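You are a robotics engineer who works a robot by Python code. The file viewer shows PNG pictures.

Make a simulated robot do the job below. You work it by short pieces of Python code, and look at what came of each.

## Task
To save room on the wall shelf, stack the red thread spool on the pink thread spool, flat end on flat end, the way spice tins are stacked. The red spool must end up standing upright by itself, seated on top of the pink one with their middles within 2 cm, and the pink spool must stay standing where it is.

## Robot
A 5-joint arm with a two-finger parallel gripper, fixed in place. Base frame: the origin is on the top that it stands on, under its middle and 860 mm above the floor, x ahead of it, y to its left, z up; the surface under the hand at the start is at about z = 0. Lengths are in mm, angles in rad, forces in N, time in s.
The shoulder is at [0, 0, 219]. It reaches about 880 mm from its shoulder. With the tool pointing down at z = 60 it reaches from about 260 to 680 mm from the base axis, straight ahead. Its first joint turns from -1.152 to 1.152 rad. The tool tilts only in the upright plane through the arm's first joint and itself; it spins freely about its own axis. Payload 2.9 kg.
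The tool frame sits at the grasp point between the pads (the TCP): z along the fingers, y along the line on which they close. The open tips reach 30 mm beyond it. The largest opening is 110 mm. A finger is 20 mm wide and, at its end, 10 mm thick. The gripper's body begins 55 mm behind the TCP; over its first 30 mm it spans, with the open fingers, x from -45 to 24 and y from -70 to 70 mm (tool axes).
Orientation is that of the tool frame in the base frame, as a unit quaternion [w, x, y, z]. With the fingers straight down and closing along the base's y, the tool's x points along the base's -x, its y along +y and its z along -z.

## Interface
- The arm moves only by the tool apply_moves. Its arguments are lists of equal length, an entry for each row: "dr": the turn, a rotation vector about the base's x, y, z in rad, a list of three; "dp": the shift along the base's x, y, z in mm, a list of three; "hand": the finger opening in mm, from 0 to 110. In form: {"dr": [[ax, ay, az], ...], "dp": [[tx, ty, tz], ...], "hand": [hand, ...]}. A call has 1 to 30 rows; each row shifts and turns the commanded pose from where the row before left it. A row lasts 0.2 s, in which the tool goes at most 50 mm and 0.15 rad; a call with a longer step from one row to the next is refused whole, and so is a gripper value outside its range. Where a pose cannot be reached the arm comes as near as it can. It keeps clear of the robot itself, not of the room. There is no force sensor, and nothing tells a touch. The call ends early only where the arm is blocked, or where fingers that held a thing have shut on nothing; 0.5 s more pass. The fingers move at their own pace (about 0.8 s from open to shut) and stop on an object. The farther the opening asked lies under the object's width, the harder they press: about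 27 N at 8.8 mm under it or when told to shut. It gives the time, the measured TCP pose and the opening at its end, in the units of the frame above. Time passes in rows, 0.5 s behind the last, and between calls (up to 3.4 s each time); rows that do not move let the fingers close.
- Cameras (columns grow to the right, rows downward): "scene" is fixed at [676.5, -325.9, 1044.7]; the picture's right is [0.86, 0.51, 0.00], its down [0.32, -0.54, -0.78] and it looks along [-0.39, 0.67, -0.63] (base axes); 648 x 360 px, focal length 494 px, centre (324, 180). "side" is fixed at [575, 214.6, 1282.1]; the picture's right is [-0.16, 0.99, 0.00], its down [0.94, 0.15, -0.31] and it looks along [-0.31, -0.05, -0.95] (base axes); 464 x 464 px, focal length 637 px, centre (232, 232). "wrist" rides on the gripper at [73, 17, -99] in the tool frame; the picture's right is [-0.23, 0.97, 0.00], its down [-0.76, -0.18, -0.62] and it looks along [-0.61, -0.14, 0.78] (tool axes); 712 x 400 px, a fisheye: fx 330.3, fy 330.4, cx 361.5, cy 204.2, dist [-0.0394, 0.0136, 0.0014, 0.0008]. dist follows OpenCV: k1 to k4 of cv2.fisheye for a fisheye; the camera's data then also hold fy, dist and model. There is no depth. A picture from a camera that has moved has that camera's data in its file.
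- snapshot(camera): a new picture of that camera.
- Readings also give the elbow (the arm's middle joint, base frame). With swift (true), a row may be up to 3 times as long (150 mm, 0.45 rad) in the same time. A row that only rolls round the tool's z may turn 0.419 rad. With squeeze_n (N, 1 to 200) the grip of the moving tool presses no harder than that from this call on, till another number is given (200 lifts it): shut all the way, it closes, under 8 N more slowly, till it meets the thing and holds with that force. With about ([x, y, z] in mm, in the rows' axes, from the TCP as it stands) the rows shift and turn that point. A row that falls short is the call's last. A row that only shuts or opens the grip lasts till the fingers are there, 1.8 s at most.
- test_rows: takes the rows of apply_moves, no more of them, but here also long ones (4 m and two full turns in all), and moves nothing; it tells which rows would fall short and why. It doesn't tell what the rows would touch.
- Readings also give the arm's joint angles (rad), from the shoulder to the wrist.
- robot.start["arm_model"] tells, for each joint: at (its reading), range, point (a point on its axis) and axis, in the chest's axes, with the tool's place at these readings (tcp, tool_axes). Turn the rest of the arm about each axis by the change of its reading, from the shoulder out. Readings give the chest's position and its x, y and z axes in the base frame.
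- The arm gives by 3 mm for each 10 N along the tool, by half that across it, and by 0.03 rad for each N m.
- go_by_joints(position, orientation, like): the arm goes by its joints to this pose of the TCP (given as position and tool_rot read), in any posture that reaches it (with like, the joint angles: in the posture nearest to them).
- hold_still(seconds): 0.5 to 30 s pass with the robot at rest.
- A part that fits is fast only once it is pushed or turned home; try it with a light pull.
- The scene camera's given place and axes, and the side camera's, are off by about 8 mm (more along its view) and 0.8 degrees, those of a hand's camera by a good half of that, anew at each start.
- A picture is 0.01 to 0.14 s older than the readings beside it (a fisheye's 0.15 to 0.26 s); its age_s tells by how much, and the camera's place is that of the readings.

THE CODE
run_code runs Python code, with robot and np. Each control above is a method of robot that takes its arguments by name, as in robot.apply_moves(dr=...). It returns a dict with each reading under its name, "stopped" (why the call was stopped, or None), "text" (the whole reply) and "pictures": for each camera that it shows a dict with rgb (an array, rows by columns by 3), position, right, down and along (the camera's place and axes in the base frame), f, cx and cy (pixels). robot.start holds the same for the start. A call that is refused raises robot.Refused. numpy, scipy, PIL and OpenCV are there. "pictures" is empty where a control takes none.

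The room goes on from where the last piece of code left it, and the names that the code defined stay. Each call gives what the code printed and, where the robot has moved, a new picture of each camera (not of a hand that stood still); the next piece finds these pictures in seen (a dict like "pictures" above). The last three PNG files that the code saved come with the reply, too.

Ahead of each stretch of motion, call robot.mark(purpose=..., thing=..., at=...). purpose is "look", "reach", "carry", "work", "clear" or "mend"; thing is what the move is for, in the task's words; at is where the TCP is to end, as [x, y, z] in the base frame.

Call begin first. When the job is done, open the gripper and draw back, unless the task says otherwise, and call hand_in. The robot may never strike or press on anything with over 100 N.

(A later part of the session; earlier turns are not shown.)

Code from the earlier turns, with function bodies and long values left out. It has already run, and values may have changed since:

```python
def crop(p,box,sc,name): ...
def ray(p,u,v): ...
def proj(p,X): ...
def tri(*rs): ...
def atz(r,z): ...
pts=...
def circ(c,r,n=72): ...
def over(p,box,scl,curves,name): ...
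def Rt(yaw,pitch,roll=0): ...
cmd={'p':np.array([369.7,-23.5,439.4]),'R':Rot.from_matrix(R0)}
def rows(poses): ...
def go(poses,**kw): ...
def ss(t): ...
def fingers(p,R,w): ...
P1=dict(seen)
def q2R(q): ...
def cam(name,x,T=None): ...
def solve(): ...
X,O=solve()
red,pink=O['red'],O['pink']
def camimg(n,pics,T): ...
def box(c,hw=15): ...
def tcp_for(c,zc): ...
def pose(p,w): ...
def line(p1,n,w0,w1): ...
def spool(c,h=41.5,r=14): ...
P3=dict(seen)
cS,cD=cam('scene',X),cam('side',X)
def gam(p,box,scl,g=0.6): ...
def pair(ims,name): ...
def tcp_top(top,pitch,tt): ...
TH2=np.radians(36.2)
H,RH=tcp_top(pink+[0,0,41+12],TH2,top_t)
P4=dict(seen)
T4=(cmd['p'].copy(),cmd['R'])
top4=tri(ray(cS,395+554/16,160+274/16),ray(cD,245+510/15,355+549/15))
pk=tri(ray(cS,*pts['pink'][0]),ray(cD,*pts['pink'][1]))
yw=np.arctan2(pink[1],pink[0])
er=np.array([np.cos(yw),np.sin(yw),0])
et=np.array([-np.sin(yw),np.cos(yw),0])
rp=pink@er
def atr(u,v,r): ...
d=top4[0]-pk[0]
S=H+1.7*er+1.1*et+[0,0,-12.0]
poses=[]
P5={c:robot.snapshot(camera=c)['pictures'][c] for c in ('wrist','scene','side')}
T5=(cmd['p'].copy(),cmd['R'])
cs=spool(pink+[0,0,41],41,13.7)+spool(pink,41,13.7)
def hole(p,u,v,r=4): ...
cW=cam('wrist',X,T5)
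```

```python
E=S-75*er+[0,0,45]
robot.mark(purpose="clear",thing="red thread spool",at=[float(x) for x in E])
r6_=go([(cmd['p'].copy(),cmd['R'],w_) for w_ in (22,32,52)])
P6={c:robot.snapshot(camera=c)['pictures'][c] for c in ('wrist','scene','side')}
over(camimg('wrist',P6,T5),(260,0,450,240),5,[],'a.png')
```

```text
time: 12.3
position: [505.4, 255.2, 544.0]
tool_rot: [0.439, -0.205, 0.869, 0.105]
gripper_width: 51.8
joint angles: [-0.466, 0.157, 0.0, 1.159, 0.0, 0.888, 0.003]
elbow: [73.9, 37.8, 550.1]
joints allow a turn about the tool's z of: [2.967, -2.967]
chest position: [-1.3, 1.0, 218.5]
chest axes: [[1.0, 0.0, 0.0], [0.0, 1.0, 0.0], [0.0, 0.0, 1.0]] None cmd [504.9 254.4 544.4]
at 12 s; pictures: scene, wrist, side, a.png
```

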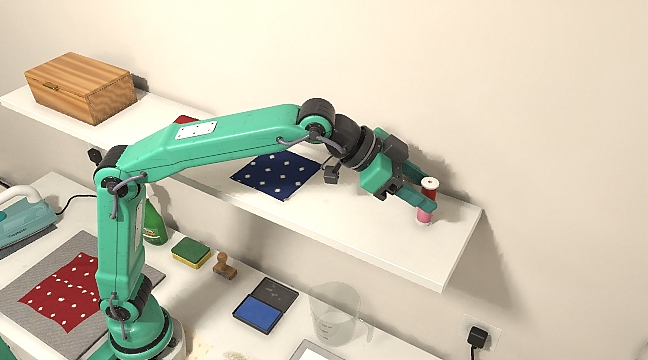

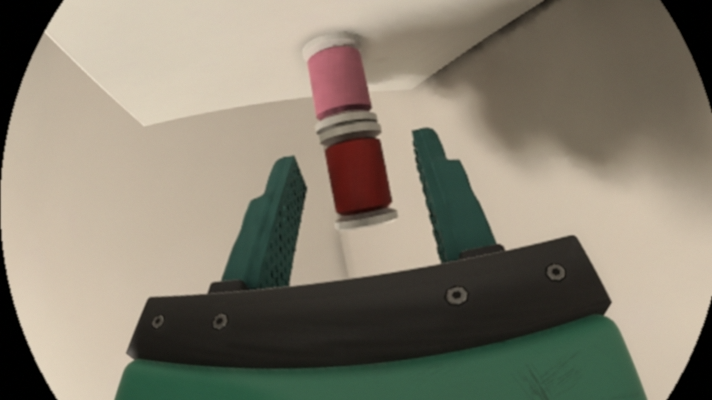

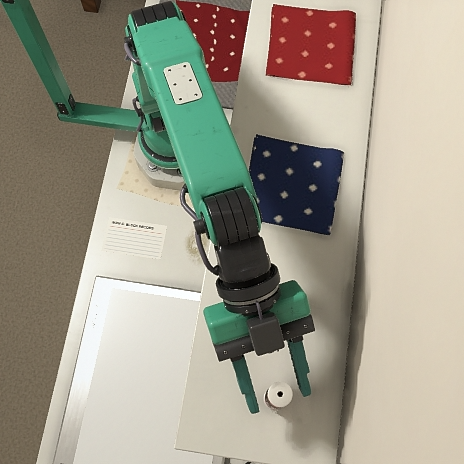

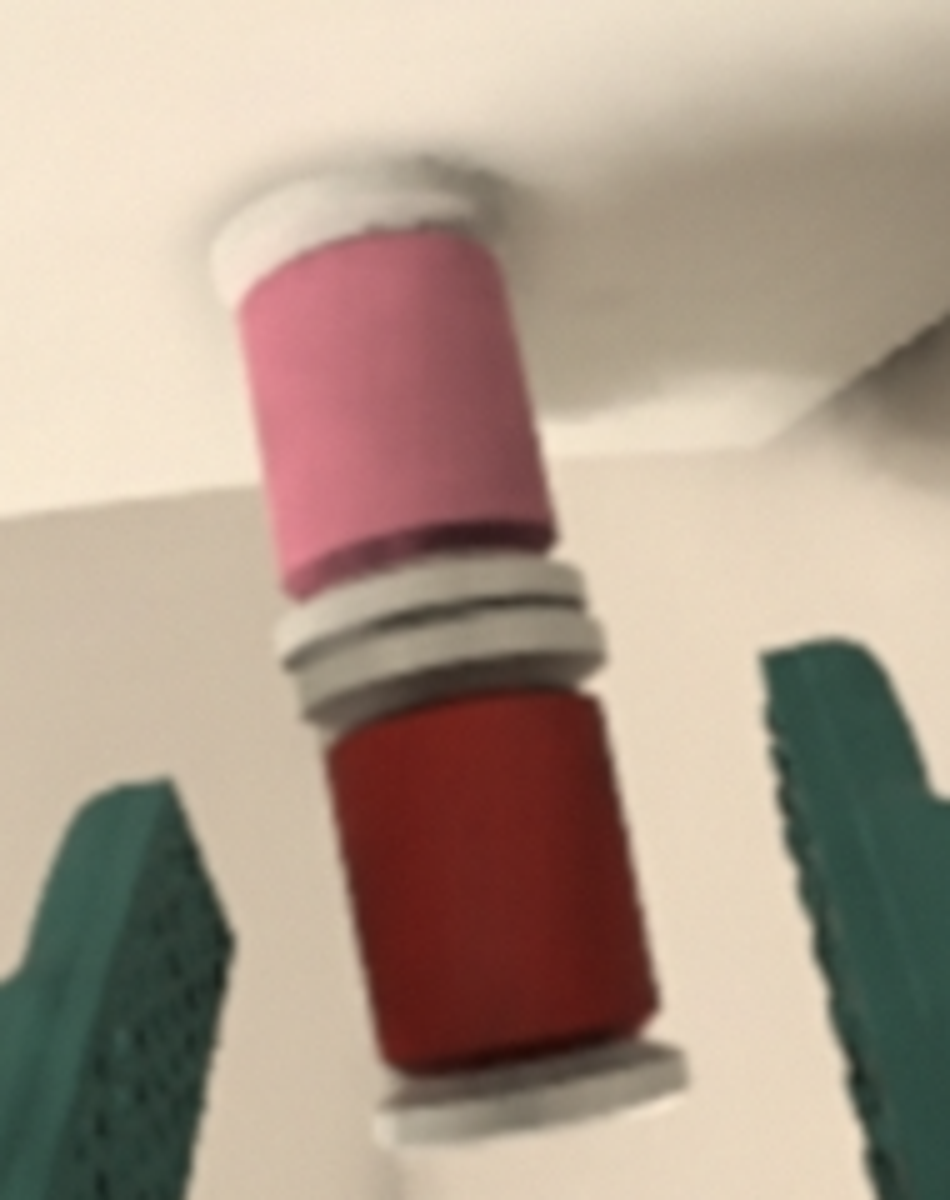

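```python
e=np.array([S[0],S[1],0]); e/=np.linalg.norm(e); E=S-75*e+[0,0,45]
robot.mark(purpose="clear",thing="red thread spool",at=[float(x) for x in E])
r7_=go([(S+(E-S)*ss(i/6),cmd['R'],52) for i in range(1,7)])
P7={c:robot.snapshot(camera=c)['pictures'][c] for c in ('wrist','scene','side')}
print(tri(ray(cS,*hole(P7['scene'],430,182.2)),ray(cD,*hole(P7['side'],280,394,5))),pink)
over(camimg('scene',P7,None),(395,160,455,232),14,spool(pink,41,13.7),'a.png')
```

```text
time: 14.0
position: [437.4, 219.9, 589.4]
tool_rot: [0.439, -0.205, 0.868, 0.106]
gripper_width: 51.8
joint angles: [-0.466, -0.023, 0.0, 1.227, 0.0, 1.0, 0.003]
elbow: [16.4, 11.5, 561.7]
joints allow a turn about the tool's z of: [2.967, -2.967]
chest position: [-1.3, 1.0, 218.5]
chest axes: [[1.0, 0.0, 0.0], [0.0, 1.0, 0.0], [0.0, 0.0, 1.0]] None cmd [437.9 220.6 589.4]
(array([518.9, 261.7, 554.8]), [0.1, 0.1]) [518.99568771 260.86735151 512.75774498]
at 14 s; pictures: scene, wrist, side, a.png
```

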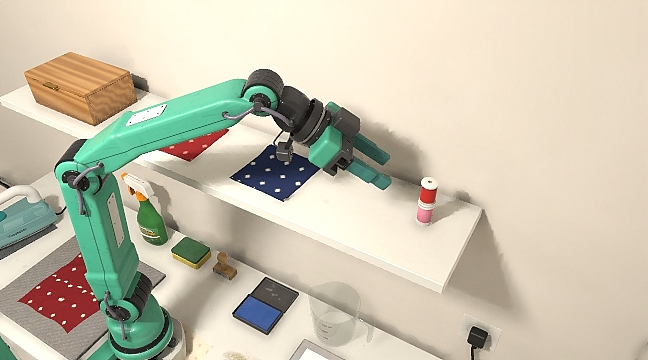

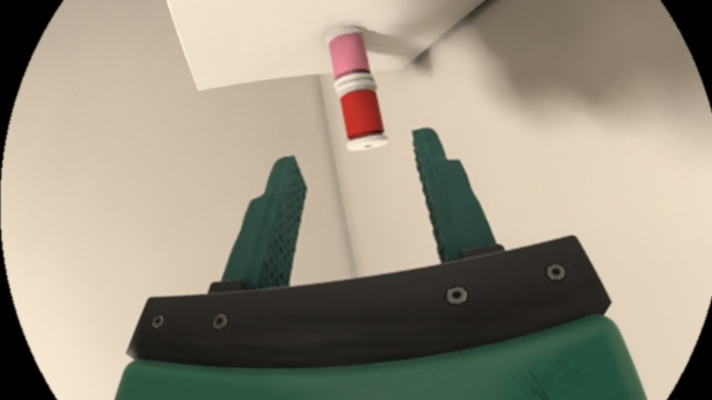

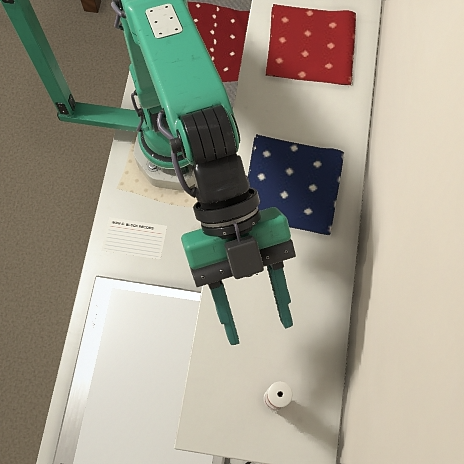

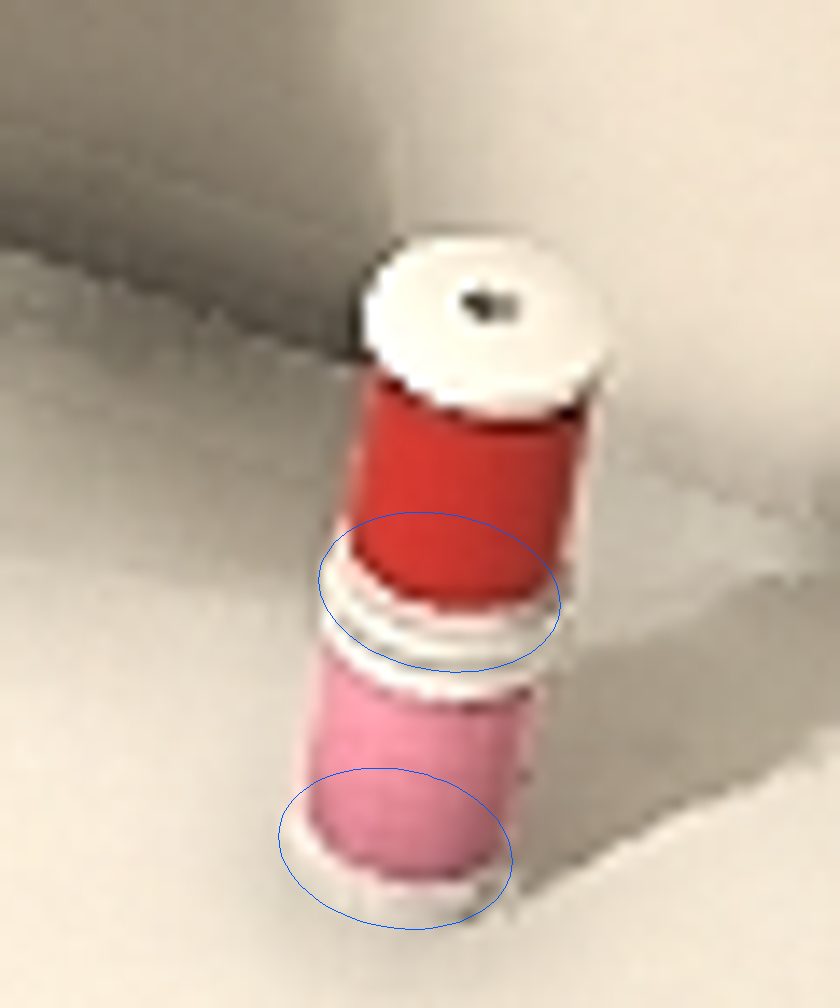

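Request:
hand_in()

```text
Handed in.
```

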